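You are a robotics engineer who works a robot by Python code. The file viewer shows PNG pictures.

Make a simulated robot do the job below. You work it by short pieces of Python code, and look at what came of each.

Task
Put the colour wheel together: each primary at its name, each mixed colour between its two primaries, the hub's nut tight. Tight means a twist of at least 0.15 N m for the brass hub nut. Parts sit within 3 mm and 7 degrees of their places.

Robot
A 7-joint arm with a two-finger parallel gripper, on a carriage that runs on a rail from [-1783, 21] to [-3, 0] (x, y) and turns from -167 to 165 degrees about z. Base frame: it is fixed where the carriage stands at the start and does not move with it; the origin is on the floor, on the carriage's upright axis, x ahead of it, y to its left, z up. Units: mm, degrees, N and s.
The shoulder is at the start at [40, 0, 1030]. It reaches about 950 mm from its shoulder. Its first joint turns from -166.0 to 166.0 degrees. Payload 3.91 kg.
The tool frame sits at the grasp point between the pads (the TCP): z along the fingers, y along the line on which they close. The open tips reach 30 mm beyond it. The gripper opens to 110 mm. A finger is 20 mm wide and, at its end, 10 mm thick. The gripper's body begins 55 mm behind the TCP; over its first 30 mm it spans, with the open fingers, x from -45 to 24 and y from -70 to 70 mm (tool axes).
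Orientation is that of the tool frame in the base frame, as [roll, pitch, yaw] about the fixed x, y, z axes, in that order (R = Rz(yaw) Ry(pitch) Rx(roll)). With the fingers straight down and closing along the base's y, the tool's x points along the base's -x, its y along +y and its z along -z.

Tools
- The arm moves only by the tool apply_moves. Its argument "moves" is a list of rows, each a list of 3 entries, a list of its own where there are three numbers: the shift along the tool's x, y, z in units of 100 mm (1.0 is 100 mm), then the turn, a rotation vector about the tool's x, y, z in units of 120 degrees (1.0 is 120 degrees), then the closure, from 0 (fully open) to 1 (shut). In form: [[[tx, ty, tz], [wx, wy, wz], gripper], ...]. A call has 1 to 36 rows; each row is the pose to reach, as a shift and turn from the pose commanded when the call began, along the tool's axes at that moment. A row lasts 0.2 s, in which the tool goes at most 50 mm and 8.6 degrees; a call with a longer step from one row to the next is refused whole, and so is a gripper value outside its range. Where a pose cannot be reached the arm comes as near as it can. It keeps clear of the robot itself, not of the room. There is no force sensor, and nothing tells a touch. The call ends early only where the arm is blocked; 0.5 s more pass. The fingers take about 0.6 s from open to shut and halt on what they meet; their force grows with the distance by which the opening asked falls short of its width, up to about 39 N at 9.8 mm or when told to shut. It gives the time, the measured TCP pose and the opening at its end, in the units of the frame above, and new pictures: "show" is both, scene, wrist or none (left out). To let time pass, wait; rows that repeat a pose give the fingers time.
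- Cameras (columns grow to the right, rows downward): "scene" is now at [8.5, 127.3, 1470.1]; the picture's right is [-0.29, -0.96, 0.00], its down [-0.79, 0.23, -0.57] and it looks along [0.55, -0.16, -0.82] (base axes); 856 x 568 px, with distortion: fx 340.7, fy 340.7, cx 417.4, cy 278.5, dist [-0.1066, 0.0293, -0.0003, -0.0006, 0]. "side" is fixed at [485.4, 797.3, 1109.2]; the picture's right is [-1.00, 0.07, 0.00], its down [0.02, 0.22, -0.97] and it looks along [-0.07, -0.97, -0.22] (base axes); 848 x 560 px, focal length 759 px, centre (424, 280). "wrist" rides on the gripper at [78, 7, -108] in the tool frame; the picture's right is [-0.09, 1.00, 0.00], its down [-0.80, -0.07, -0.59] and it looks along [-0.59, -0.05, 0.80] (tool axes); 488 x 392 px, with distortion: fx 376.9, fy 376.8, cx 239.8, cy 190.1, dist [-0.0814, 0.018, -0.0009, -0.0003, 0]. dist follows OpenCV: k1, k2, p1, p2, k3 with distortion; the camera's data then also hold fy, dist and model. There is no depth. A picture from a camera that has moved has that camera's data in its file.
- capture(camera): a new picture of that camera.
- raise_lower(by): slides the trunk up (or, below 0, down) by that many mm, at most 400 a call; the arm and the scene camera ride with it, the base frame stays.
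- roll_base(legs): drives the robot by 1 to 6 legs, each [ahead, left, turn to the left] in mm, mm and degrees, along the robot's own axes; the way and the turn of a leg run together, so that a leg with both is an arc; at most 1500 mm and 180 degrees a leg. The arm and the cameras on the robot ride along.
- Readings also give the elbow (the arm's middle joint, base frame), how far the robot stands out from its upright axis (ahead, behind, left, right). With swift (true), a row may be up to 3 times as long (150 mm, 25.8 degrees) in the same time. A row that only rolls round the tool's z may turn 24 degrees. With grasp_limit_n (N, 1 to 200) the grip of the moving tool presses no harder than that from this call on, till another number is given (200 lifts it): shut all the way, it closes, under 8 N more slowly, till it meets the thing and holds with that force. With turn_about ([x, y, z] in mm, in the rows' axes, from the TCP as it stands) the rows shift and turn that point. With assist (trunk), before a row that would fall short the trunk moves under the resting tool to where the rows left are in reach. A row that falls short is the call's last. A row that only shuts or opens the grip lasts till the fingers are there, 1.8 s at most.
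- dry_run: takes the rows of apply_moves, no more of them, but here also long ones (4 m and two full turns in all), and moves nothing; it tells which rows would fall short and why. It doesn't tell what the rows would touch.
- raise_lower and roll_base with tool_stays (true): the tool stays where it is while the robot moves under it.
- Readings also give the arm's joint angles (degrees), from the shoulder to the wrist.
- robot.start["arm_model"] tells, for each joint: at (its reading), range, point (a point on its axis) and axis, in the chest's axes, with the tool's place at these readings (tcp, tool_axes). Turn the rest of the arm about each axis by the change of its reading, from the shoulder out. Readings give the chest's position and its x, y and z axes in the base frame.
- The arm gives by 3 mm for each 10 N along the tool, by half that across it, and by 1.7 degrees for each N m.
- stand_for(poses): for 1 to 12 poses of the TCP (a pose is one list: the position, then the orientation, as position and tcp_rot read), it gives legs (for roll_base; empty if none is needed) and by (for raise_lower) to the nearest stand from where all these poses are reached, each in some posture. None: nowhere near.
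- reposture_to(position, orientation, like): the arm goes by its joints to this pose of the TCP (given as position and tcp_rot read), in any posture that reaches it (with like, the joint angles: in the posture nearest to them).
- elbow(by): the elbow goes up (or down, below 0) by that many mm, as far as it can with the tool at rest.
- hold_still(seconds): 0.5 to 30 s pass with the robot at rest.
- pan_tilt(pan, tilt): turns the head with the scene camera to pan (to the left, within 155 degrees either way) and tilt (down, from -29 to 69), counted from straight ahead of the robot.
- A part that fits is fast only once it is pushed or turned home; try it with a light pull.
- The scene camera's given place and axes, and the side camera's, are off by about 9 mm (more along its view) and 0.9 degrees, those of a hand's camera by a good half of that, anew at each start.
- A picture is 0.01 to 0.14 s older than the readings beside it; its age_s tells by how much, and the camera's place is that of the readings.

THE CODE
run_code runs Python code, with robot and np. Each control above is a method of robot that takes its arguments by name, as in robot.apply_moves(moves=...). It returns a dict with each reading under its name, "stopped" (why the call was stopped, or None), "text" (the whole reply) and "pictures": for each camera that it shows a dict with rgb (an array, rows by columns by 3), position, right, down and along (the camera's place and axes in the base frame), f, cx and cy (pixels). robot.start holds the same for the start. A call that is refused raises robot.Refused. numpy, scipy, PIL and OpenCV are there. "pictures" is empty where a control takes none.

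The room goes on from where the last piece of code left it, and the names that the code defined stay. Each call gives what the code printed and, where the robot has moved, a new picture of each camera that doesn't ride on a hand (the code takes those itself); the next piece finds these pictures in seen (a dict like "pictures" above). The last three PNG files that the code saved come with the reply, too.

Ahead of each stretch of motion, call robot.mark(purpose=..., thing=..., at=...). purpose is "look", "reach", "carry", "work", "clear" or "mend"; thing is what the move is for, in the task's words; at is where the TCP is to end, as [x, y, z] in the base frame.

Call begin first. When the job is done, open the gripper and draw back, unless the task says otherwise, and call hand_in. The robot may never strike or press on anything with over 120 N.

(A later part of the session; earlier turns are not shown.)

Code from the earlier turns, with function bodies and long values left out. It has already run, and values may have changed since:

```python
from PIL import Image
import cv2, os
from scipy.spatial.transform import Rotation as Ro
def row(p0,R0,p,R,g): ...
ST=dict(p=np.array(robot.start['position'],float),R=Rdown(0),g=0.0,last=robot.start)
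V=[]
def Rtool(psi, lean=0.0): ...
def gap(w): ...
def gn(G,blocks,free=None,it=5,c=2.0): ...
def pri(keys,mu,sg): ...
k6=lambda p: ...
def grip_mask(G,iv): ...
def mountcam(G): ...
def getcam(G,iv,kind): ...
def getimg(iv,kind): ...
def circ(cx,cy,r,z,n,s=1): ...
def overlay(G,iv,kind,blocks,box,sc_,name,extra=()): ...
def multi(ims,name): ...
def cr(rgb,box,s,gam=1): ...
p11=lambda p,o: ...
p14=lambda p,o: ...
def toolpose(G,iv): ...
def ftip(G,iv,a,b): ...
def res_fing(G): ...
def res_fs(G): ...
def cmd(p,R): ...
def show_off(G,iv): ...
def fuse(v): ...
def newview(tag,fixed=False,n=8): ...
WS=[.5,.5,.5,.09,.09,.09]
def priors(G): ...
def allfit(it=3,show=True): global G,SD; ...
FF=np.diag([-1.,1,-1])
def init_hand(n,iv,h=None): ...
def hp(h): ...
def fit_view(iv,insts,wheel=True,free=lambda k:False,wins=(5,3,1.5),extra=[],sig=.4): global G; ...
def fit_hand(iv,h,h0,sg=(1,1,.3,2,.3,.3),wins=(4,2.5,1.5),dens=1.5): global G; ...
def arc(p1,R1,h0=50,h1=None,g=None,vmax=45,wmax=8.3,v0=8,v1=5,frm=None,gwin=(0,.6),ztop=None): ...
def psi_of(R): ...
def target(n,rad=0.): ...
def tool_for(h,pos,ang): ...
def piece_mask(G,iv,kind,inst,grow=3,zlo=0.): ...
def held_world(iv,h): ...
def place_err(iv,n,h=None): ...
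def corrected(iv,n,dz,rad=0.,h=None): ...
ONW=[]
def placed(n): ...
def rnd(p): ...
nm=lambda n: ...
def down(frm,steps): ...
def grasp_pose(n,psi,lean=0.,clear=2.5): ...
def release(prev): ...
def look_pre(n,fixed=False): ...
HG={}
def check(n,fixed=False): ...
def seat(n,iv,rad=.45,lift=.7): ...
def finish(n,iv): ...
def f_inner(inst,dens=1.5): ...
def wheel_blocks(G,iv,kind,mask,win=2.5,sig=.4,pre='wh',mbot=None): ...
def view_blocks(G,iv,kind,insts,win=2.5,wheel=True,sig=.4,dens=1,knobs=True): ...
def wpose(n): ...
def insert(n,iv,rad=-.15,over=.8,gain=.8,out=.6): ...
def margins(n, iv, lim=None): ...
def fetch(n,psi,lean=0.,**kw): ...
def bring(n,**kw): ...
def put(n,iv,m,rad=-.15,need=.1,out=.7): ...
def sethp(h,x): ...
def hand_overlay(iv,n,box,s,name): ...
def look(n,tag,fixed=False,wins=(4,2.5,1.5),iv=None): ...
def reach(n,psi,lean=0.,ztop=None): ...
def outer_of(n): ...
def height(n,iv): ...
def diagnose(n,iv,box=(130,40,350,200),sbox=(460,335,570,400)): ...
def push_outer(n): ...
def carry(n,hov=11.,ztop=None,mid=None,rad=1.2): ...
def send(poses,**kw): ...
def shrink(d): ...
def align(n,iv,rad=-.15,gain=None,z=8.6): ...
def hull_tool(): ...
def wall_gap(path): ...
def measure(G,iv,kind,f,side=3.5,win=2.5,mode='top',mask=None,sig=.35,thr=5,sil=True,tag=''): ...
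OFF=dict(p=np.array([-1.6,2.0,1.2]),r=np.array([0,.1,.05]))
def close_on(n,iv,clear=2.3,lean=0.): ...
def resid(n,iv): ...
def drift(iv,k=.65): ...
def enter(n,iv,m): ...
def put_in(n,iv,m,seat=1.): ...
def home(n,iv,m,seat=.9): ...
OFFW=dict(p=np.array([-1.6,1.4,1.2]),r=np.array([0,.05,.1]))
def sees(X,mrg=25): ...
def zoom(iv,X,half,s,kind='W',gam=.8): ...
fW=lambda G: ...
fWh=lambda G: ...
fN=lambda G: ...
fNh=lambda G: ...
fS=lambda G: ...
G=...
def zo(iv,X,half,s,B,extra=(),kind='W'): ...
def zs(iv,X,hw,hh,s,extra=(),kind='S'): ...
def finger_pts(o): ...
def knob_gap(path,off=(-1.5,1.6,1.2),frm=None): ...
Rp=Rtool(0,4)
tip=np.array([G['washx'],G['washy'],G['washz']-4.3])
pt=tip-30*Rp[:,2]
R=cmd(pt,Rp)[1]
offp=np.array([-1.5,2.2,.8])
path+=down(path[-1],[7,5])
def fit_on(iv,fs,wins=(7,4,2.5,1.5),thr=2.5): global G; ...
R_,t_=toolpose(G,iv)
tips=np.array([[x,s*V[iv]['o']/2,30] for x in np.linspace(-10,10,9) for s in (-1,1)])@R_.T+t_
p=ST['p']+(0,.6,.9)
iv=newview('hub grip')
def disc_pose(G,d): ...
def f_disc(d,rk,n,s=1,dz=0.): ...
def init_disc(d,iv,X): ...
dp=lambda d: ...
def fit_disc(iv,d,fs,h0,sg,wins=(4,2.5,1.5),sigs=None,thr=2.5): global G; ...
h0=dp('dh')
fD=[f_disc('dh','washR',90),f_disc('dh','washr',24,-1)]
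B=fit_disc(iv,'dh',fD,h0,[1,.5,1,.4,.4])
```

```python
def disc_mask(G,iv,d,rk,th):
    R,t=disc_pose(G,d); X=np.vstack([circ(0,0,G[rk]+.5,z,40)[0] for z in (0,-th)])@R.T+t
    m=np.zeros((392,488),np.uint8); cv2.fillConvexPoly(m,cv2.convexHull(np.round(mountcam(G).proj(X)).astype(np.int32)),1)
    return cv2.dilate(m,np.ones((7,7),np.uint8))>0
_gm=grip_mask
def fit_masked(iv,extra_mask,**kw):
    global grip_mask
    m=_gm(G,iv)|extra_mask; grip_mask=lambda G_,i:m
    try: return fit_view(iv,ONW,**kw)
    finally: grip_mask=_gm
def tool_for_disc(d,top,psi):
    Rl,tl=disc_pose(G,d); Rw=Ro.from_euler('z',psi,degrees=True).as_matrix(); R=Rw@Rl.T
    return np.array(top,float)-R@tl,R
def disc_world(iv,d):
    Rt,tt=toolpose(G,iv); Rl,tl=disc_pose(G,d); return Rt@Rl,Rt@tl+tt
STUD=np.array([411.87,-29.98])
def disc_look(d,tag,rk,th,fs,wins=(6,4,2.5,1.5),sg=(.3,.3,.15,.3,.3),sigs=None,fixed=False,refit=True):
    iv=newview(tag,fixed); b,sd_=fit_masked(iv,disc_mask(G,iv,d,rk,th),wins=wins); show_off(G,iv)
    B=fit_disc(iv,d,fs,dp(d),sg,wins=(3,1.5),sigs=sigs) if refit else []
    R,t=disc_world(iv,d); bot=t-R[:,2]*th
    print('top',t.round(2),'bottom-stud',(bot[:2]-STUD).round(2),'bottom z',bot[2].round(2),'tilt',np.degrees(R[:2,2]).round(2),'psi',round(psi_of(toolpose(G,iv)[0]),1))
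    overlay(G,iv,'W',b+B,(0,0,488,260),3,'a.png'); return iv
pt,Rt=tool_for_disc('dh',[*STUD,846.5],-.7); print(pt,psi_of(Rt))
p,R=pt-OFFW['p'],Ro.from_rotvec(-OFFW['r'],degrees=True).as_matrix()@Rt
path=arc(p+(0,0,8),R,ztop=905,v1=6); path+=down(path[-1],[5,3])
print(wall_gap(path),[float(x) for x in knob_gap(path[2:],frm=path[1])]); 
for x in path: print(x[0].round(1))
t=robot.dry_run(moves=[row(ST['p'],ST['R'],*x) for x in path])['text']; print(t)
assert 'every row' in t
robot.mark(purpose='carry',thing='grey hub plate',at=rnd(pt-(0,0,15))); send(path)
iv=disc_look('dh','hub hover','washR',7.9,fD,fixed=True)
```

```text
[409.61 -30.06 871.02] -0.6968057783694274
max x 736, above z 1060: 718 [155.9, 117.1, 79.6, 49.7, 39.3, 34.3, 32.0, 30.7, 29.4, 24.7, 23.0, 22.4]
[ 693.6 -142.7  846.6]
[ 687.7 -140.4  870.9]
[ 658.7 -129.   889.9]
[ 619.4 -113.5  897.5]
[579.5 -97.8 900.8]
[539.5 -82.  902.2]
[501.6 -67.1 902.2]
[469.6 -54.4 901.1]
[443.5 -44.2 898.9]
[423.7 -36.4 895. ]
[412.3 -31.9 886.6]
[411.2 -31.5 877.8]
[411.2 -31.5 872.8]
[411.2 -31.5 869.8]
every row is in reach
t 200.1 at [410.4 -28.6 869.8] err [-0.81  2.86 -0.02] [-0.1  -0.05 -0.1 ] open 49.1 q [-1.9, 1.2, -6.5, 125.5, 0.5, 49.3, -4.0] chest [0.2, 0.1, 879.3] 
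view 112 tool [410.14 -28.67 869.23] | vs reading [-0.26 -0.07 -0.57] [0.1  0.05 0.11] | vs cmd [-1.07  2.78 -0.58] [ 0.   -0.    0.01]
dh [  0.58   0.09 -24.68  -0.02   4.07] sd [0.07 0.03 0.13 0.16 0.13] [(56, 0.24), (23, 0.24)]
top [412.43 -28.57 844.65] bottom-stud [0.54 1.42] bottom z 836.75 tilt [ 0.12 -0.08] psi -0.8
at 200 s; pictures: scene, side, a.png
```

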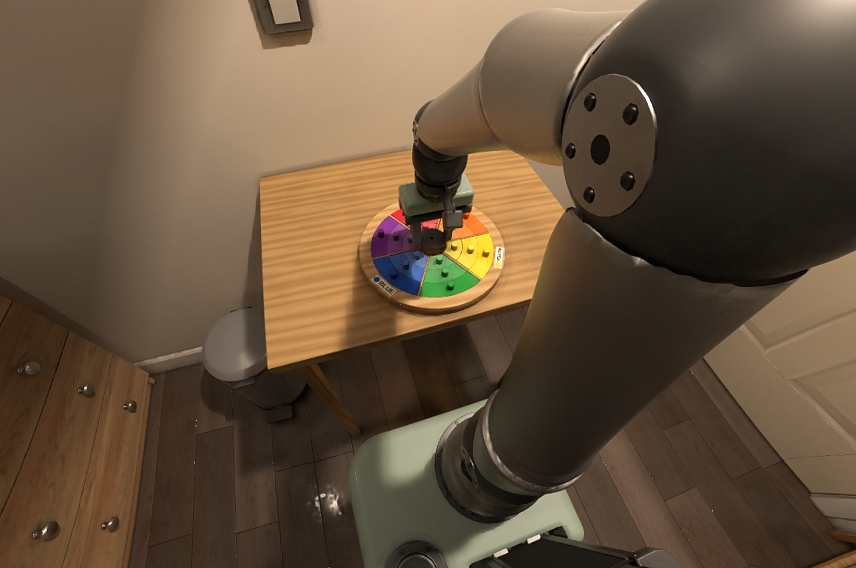

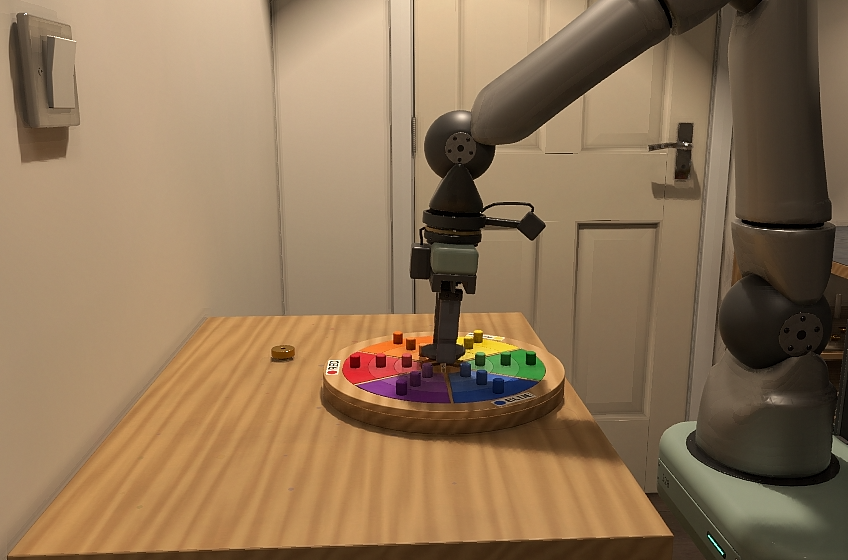

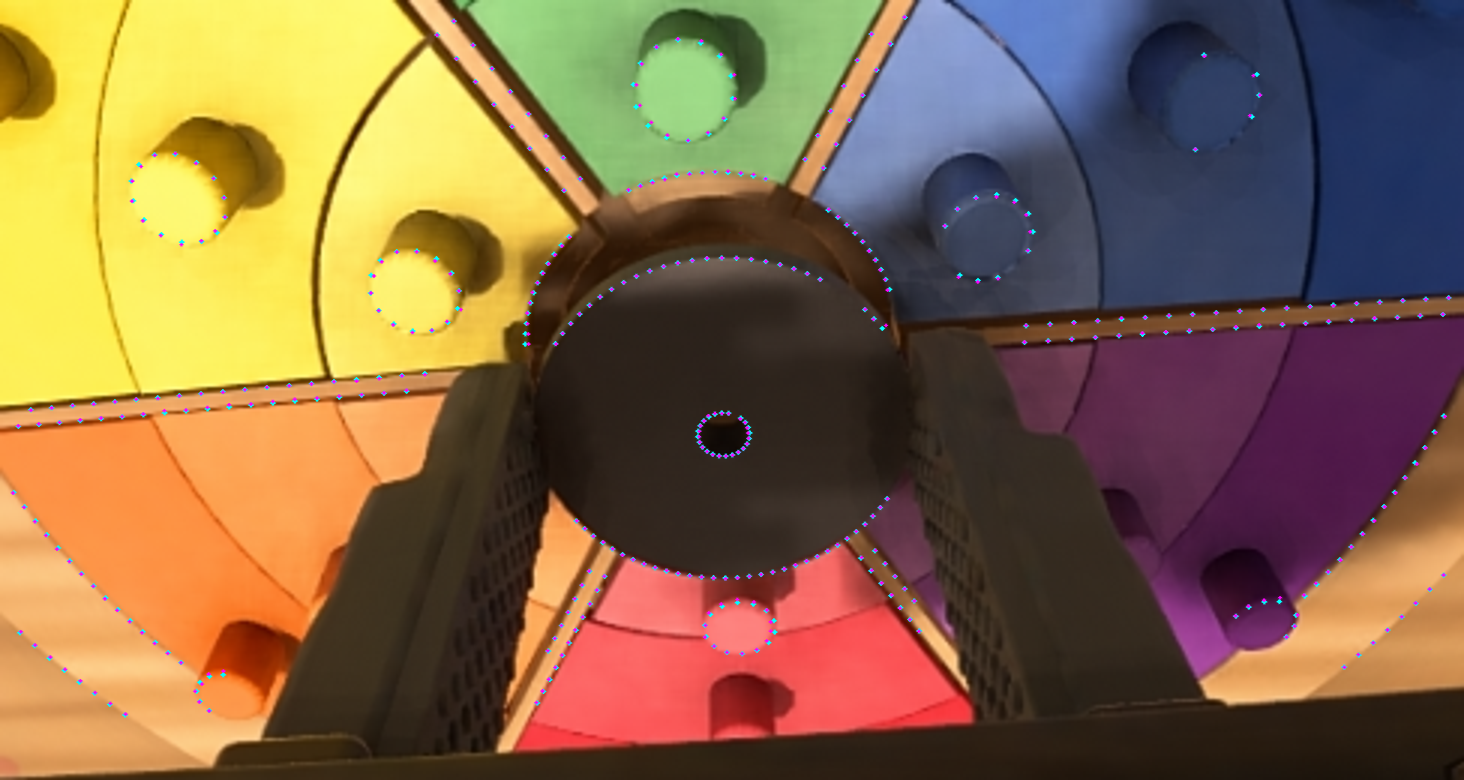

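```python
Rw,tw=disc_world(iv,'dh'); e=(tw-Rw[:,2]*7.9)[:2]-STUD; off=drift(iv); print(e,off)
d=-(e+off); p0=ST['p'].copy(); R=ST['R']
send([(p0+[*d,-.3],R,1.),(p0+[*d,-2.5],R,1.),(p0+[*d,-5.5],R,1.)])
iv=disc_look('dh','hub on','washR',7.9,fD,wins=(4,2.5,1.5),sg=(.5,.3,.5,1.5,1.5))
```

```text
[0.54 1.42] [-0.08 -0.7 ]
t 201.0 at [410.8 -29.7 864.2] err [ 0.05  2.47 -0.12] [-0.1  -0.15 -0.1 ] open 49.1 q [-1.8, 1.6, -6.6, 126.1, 0.6, 48.3, -4.2] chest [0.2, 0.1, 879.3] 
view 113 tool [409.98 -29.68 863.78] | vs reading [-0.82  0.02 -0.42] [0.09 0.02 0.1 ] | vs cmd [-0.77  2.49 -0.54] [-0.   -0.13 -0.01]
dh [  0.65   0.08 -24.81  -0.02   4.  ] sd [0.14 0.03 0.26 0.18 0.24] [(57, 0.13), (23, 0.25)]
top [412.4  -29.59 839.08] bottom-stud [0.54 0.4 ] bottom z 831.18 tilt [-0.08 -0.07] psi -0.8
at 201 s; pictures: scene, side, a.png
```

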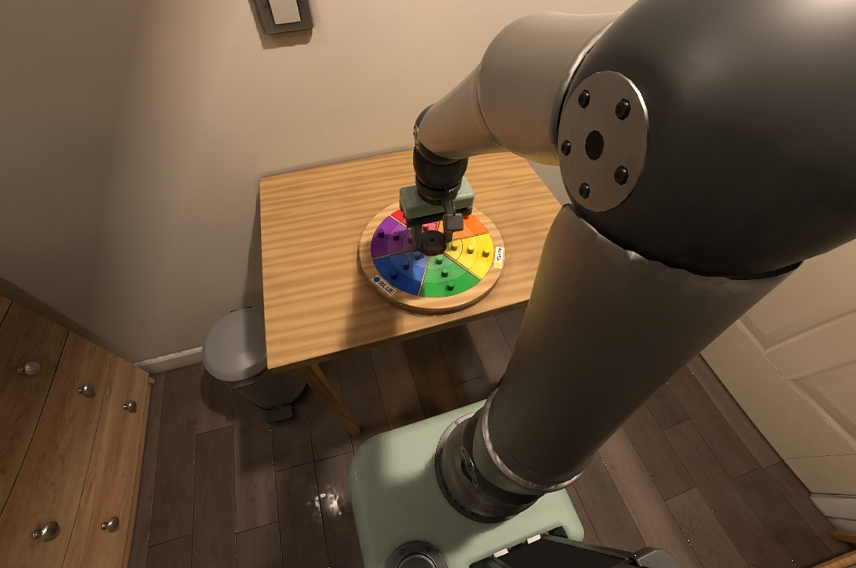

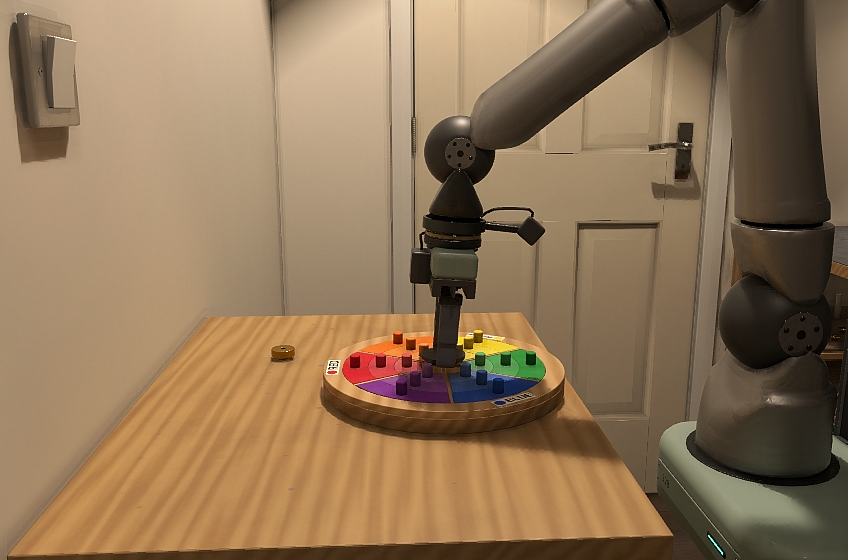

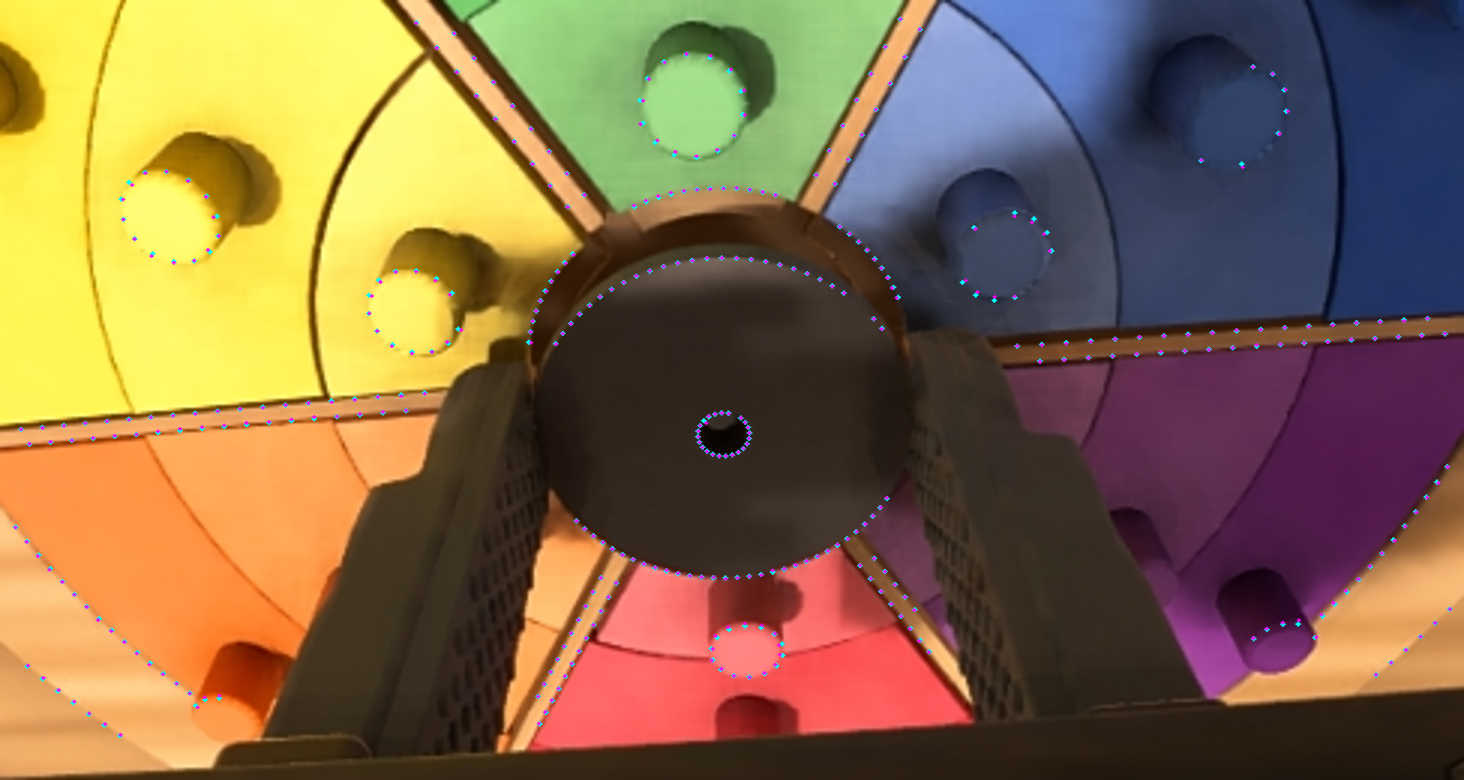

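```python
p0=ST['p'].copy(); d=np.array([-.3,-.15])
send([(p0+[*d,-3.5],R,1.),(p0+[*d,-6.2],R,1.),(p0+[*d,-7.6],R,1.)])
iv=disc_look('dh','hub low','washR',7.9,fD,wins=(4,2.5,1.5),sg=(.5,.3,.5,1.5,1.5))
R_,t_=toolpose(G,iv); print('lowest tip',(finger_pts(49)@R_.T+t_)[:,2].min())
```

```text
t 201.9 at [409.3 -28.6 857.5] err [-1.15  3.72  0.78] [-0.1  -0.05 -0.1 ] open 49.1 q [-1.8, 2.1, -6.6, 126.8, 0.6, 47.1, -4.3] chest [0.1, 0.1, 879.3] 
view 114 tool [408.93 -29.52 857.25] | vs reading [-0.37 -0.92 -0.25] [ 0.08 -0.01  0.11] | vs cmd [-1.52  2.8   0.54] [-0.01 -0.06  0.  ]
dh [  0.61   0.08 -24.71  -0.25   4.03] sd [0.13 0.03 0.26 0.18 0.24] [(58, 0.1), (19, 0.79)]
top [411.27 -29.43 832.65] bottom-stud [-0.6   0.53] bottom z 824.75 tilt [0.02 0.17] psi -0.8
lowest tip 826.5765516659472
at 202 s; pictures: scene, side, a.png
```

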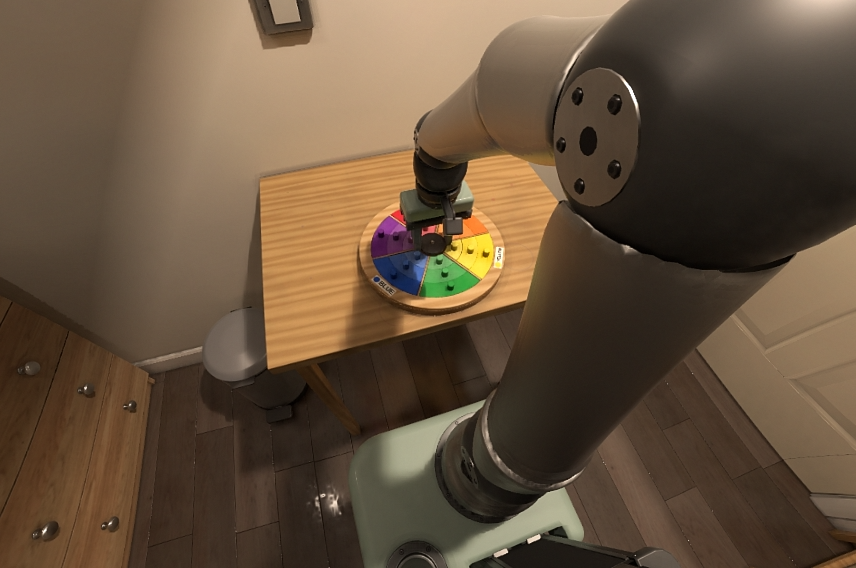

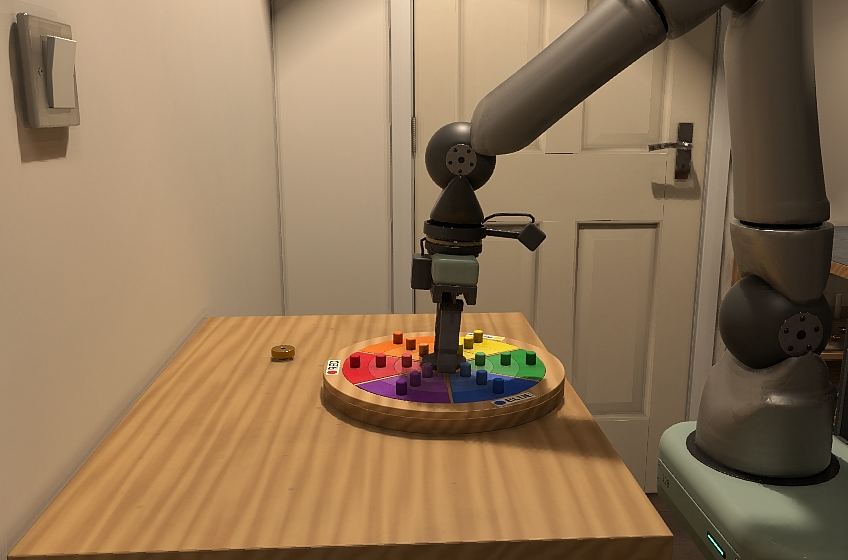

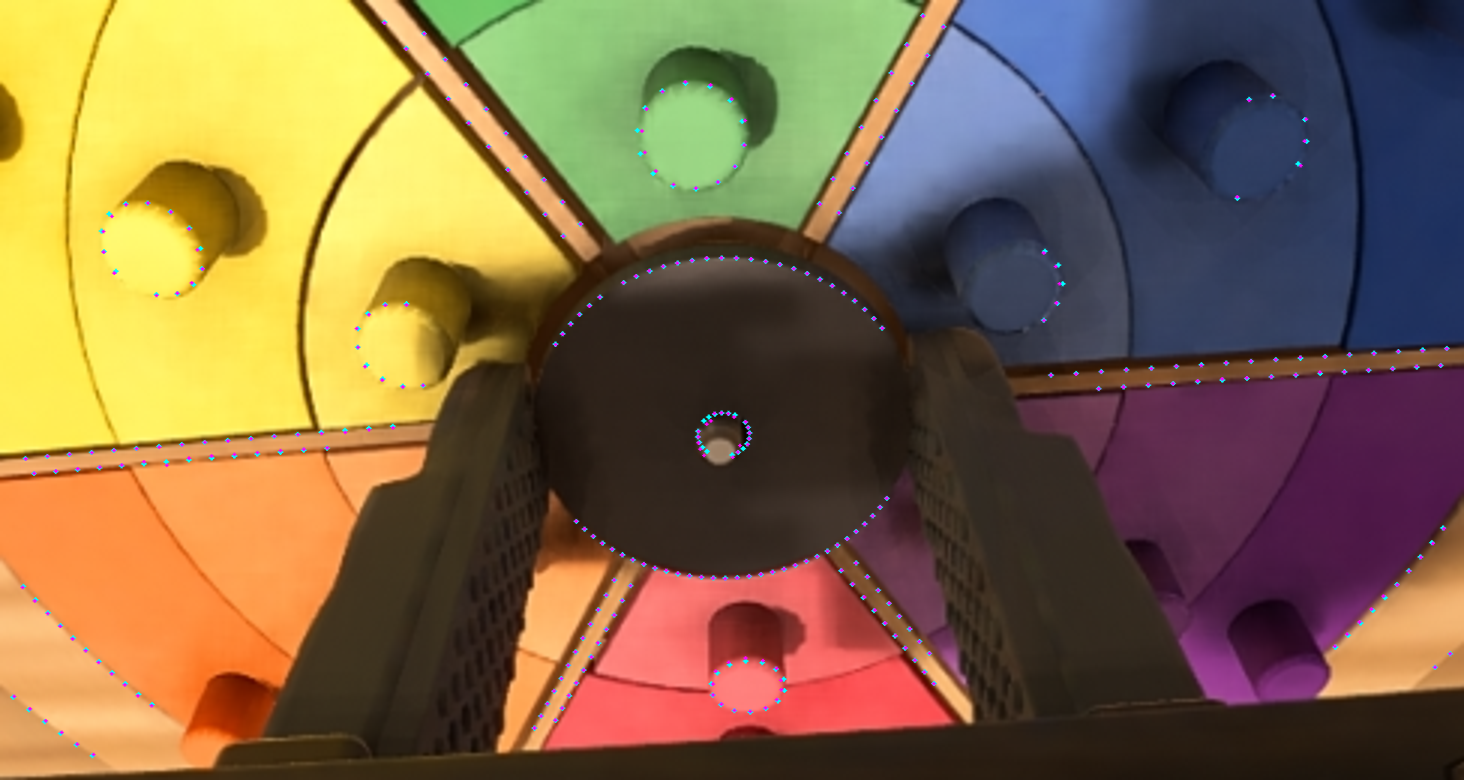

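```python
p=ST['p']+(.2,-.2,-1.0)
robot.mark(purpose='clear',thing='grey hub plate',at=rnd(p+(-1.5,2.5,.5)))
send([(p,R,1.),(p,R,gap(58))])
iv=newview('hub rel',True)
G.update(hubx=STUD[0],huby=STUD[1],hubz=825.,huba=0.,hubb=0.)
def f_hub(G,rk='washR',n=90,s=1):
    R=Ro.from_rotvec([G['huba'],G['hubb'],0],degrees=True).as_matrix(); P,N=circ(0,0,G[rk],0,n,s); return P@R.T+[G['hubx'],G['huby'],G['hubz']],N@R.T
def poly_mask(iv,X,k=7):
    m=np.zeros((392,488),np.uint8); cv2.fillConvexPoly(m,cv2.convexHull(np.round(getcam(G,iv,'W').proj(X)).astype(np.int32)),1)
    return cv2.dilate(m,np.ones((k,k),np.uint8))>0
b,_=fit_masked(iv,poly_mask(iv,circ(*STUD,26,825,40)[0],3),wins=(4,2.5,1.5)); show_off(G,iv)
overlay(G,iv,'W',b,(120,30,370,230),6,'a.png',[f_hub(G)[0],fS(G)[0]])
```

```text
t 202.6 at [409.  -30.5 856.5] err [-1.65  2.02  0.78] [-0.1  -0.15 -0.1 ] open 58.2 q [-1.7, 2.1, -6.7, 126.9, 0.7, 47.0, -4.5] chest [0.1, 0.1, 879.3] 
view 115 tool [408.45 -30.49 856.41] | vs reading [-0.55  0.01 -0.09] [0.14 0.09 0.1 ] | vs cmd [-2.21  2.03  0.7 ] [ 0.05 -0.06 -0.  ]
at 203 s; pictures: scene, side, a.png
```

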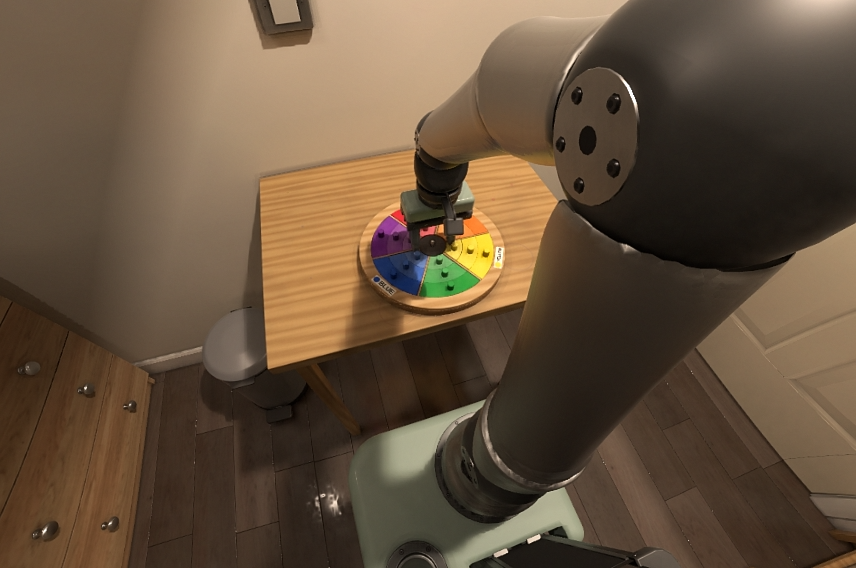

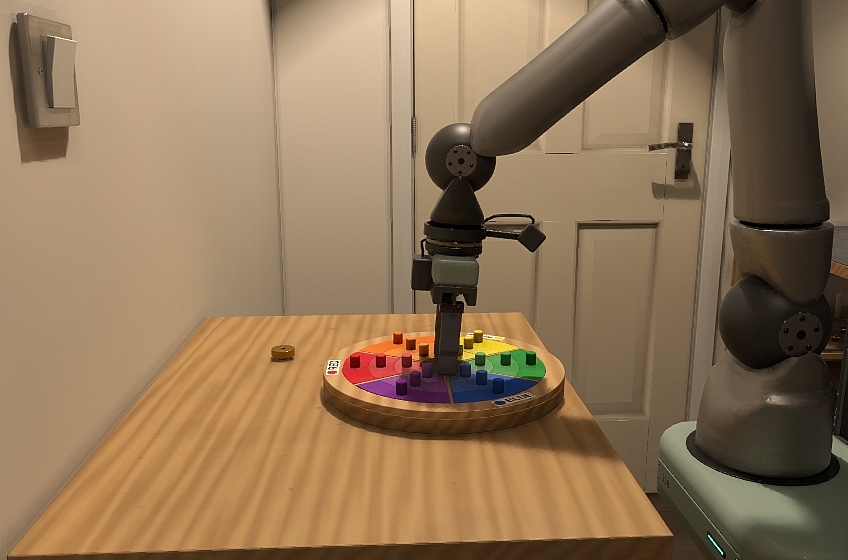

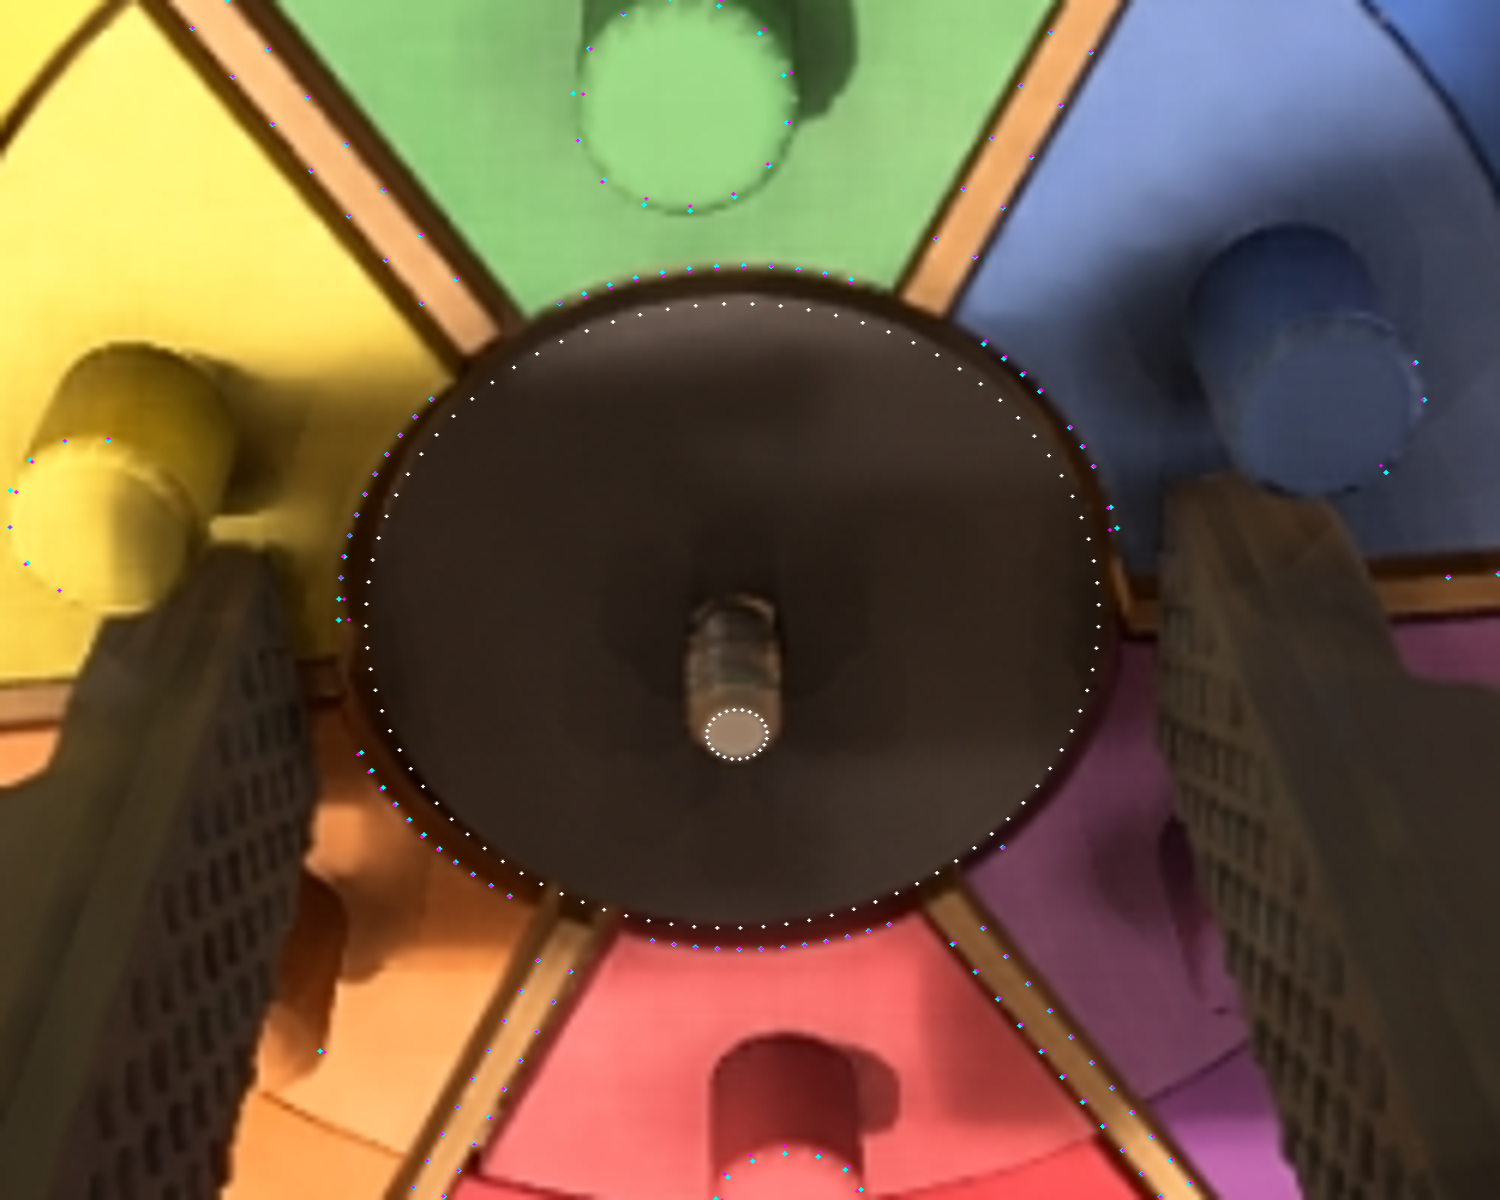

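```python
am=robot.start['arm_model']; print(am if not isinstance(am,dict) else {k:v for k,v in am.items()})
rows_=[]
for i,v in enumerate(V):
    if i>2 and (v['tag'].endswith('hover') or v['tag'].endswith('pre')):
        R_,t_=toolpose(G,i); rows_.append([*t_,psi_of(R_),*(t_-v['pc']),*Ro.from_matrix(R_@v['Rc'].T).as_rotvec(degrees=True),*(t_-v['pm'])])
A=np.array(rows_); ps=np.radians(A[:,3]); print(np.sort(A[:,3]).round())
X=np.c_[np.ones(len(A)),(A[:,0]-412)/100,(A[:,1]+30)/100,np.cos(ps)-1,np.sin(ps)]
for j,nme in enumerate(['ex','ey','ez','rx','ry','rz','mx','my','mz']):
    c,res,_,_=np.linalg.lstsq(X,A[:,4+j],rcond=None); s=np.std(A[:,4+j]-X@c); print(nme,c.round(2),s.round(2),(s*np.sqrt(np.diag(np.linalg.inv(X.T@X)))).round(2))
```

```text
{'at': [44.26, 23.55, 1.79, 86.65, -0.77, 69.8, -42.34], 'range': [[-164.0, 164.0], [-84.0, 118.0], [-147.0, 147.0], [2.0, 147.0], [-164.0, 164.0], [-115.0, 115.0], [-172.0, 172.0]], 'point': [[40.0, 0.0, -160.0], [40.0, 0.0, 0.0], [72.6, -31.8, 104.5], [174.4, -129.3, 333.2], [263.6, -211.3, 329.0], [433.4, -366.1, 244.5], [433.4, -366.1, 174.5]], 'axis': [[0.0, 0.0, -1.0], [0.6979, 0.7162, 0.0], [0.2862, -0.2789, 0.9167], [0.677, 0.7358, 0.0125], [0.6936, -0.6323, -0.3451], [0.6737, 0.739, -0.0001], [0.0, -0.0001, -1.0]], 'slides': [False, False, False, False, False, False, False], 'tcp': [433.4, -366.1, 39.5], 'tool_axes': [[-1.0, 0.0002, 0.0], [0.0002, 1.0, -0.0001], [0.0, -0.0001, -1.0]]}
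[-138.  -97.  -91.  -89.  -85.  -42.  -40.  -40.  -30.  -26.  -25.  -25.  -20.  -20.   -1.    0.    0.    2.    5.   10.   12.   12.   13.   15.
   15.   22.   28.   28.   30.   30.   35.   35.   35.   82.   82.   86.   88.  135.]
ex [-1.43 -0.15 -0.13  0.1  -0.18] 0.68 [0.16 0.11 0.07 0.24 0.19]
ey [ 1.53  0.18 -0.02 -0.7  -0.13] 0.73 [0.17 0.12 0.08 0.26 0.2 ]
ez [ 1.02 -0.11  0.05 -0.09  0.14] 0.79 [0.19 0.13 0.08 0.28 0.22]
rx [-0.   -0.01 -0.02 -0.05 -0.12] 0.15 [0.04 0.02 0.02 0.05 0.04]
ry [ 0.1   0.01 -0.    0.04  0.  ] 0.14 [0.03 0.02 0.01 0.05 0.04]
rz [ 0.08 -0.02 -0.02  0.07 -0.11] 0.15 [0.04 0.02 0.02 0.05 0.04]
mx [ 0.2  -0.08  0.04 -0.11  0.1 ] 0.55 [0.13 0.09 0.06 0.19 0.15]
my [-0.15 -0.   -0.03 -0.07  0.29] 0.54 [0.13 0.09 0.06 0.19 0.15]
mz [-0.15  0.02  0.05 -0.13 -0.12] 0.59 [0.14 0.09 0.06 0.21 0.16]
at 203 s; pictures: none, as the robot has not moved
```

```python
Rp=Rtool(80,0); pt=np.array([G['nutx'],G['nuty'],G['nutz']-9.3+30]); offp=np.array([-1.7,2.0,.6]); p=pt-offp; R=cmd(pt,Rp)[1]
up=[(ST['p']+(0,0,7),ST['R'],ST['g'])]
path=up+arc(p+(0,0,12),R,ztop=902,g=gap(43),v0=12,v1=8,gwin=(.3,.75),frm=up[-1]); path+=down(path[-1],[7,5])
print(pt,wall_gap(path),[float(x) for x in knob_gap(path)],len(path))
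t=robot.dry_run(moves=[row(ST['p'],ST['R'],*x) for x in path])['text']; print(t)
for x in path: print(x[0].round(1),round(psi_of(x[1]),1),round(110*(1-x[2])))
assert 'every row' in t and min(knob_gap(path))>2.5
robot.mark(purpose='reach',thing='brass hub nut',at=rnd(pt)); send(path)
iv=newview('nut pre',True)
B=fit_on(iv,[fN,fNh])
R_,t_=toolpose(G,iv); print('nut top centre in tool',R_.T@(np.array([G['nutx'],G['nuty'],G['nutz']])-t_))
overlay(G,iv,'W',B,(130,40,360,220),6,'a.png')
```

```text
[ 609.24 -147.56  832.81] max x 684, above z 1060: 655 [3.3, 3.8, 13.9, 25.0, 28.7, 30.7, 32.5, 38.2, 45.1, 57.9, 74.2, 93.9, 106.2, 106.4, 106.4, 106.4] 16
every row is in reach
[410.7 -32.5 862.7] -0.8 58
[413.  -33.9 880.2] 0.1 58
[431.4 -44.7 892.6] 7.6 58
[451.5 -56.4 896.4] 15.7 57
[471.5 -68.1 898.2] 23.8 55
[491.6 -79.8 898.9] 31.8 53
[511.7 -91.5 899. ] 39.9 51
[ 531.7 -103.3  898.2] 48.0 49
[ 551.8 -115.   896.7] 56.1 48
[ 571.8 -126.7  893.7] 64.2 45
[ 591.9 -138.4  887.5] 72.3 43
[ 607.6 -147.6  872.6] 78.6 43
[ 610.8 -149.5  855.3] 79.9 43
[ 610.9 -149.6  844.2] 79.9 43
[ 610.9 -149.6  837.2] 79.9 43
[ 610.9 -149.6  832.2] 79.9 43
t 206.1 at [ 611.6 -148.1  833.7] err [0.66 1.46 1.49] [0.2  0.07 0.25] open 43.2 q [13.2, 35.4, -1.9, 81.3, 1.4, 63.3, -95.6] chest [0.1, 0.1, 879.2] 
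[(90, np.float64(0.47)), (24, np.float64(0.33))]
view 116 tool [ 610.65 -148.43  835.64] | vs reading [-0.95 -0.33  1.94] [0.01 0.09 0.02] | vs cmd [-0.29  1.13  3.44] [0.2  0.15 0.27]
nut top centre in tool [-0.54  1.5  23.54]
at 206 s; pictures: scene, side, a.png
```

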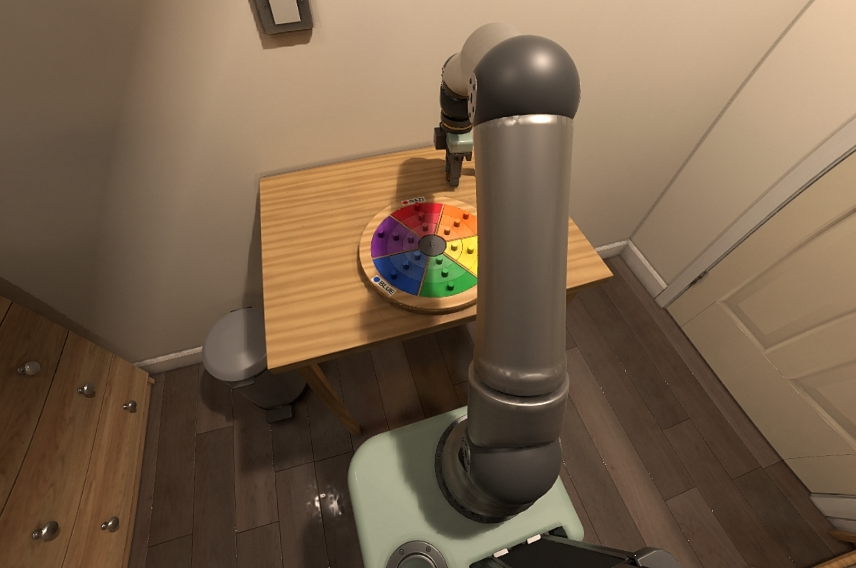

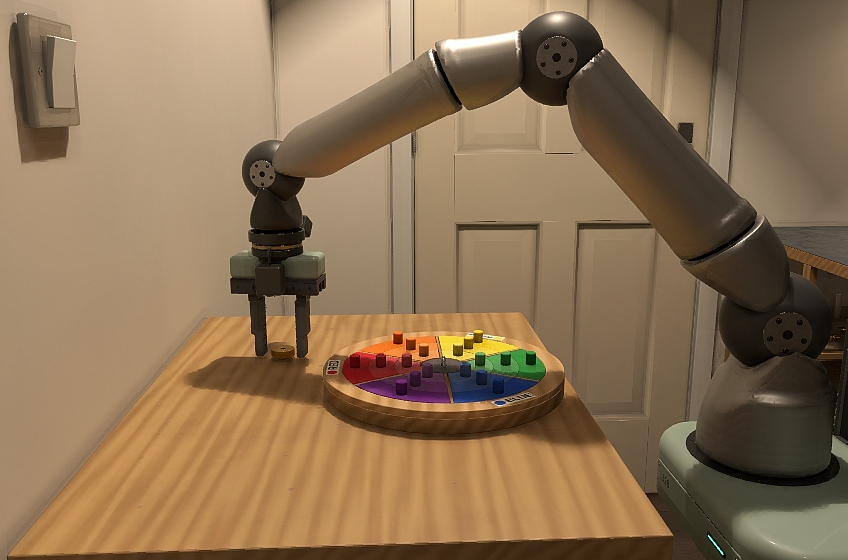

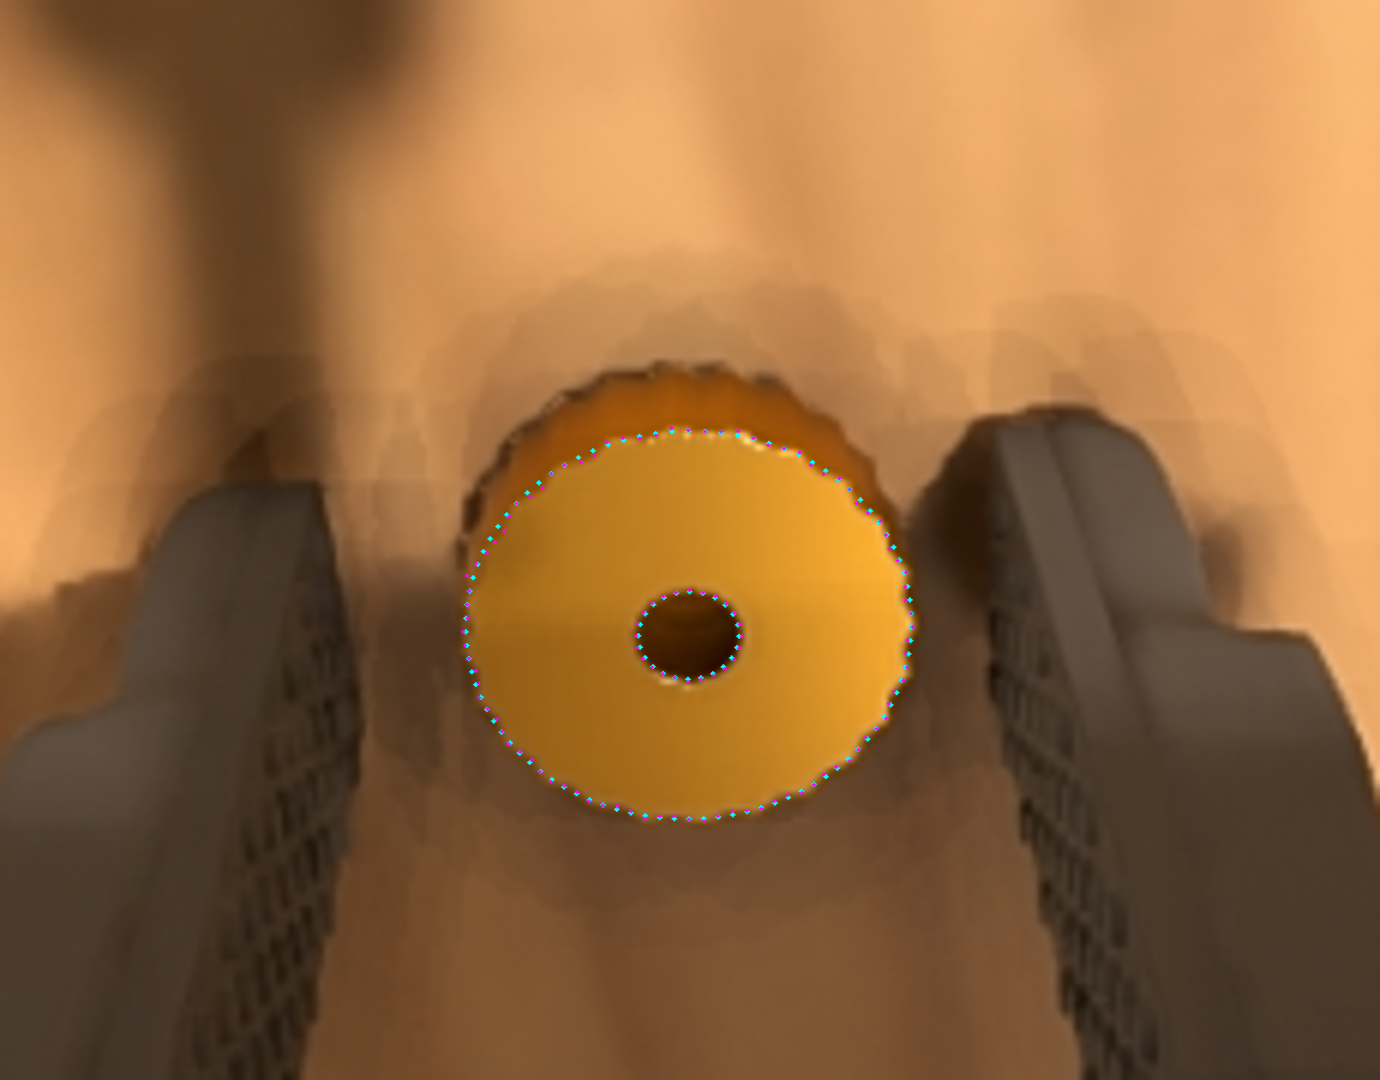

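```python
tipsT=np.array([[x,s*(V[iv]['o']/2+y),30] for x in (-10,10) for y in (0,3,6) for s in (-1,1)])
exN=[circ(G['nutx'],G['nuty'],15,G['nutz'],30)[0]]
a=zs(iv,[609,-147,812],36,24,16); b_=zs(iv,[609,-147,812],36,24,16,exN+[tipsT@R_.T+t_])
a.save('a.png'); b_.save('b.png')
# radial profile of the nut's top edge
def top_rect(iv,kind,R,t,half=19,res=.1):
    xs=np.arange(-half,half+1e-6,res); X,Y=np.meshgrid(xs,-xs); P=np.c_[X.ravel(),Y.ravel(),np.zeros(X.size)]@R.T+t
    u=getcam(G,iv,kind).proj(P).astype(np.float32); im=getimg(iv,kind)
    return cv2.remap(im,u[:,0].reshape(X.shape),u[:,1].reshape(X.shape),cv2.INTER_CUBIC)
ims=[Image.fromarray(top_rect(i,'W',np.eye(3),np.array([G['nutx'],G['nuty'],G['nutz']]),res=.05)) for i in (35,iv)]
multi(ims,'c.png')
```

```text
at 206 s; pictures: a.png, b.png, c.png
```

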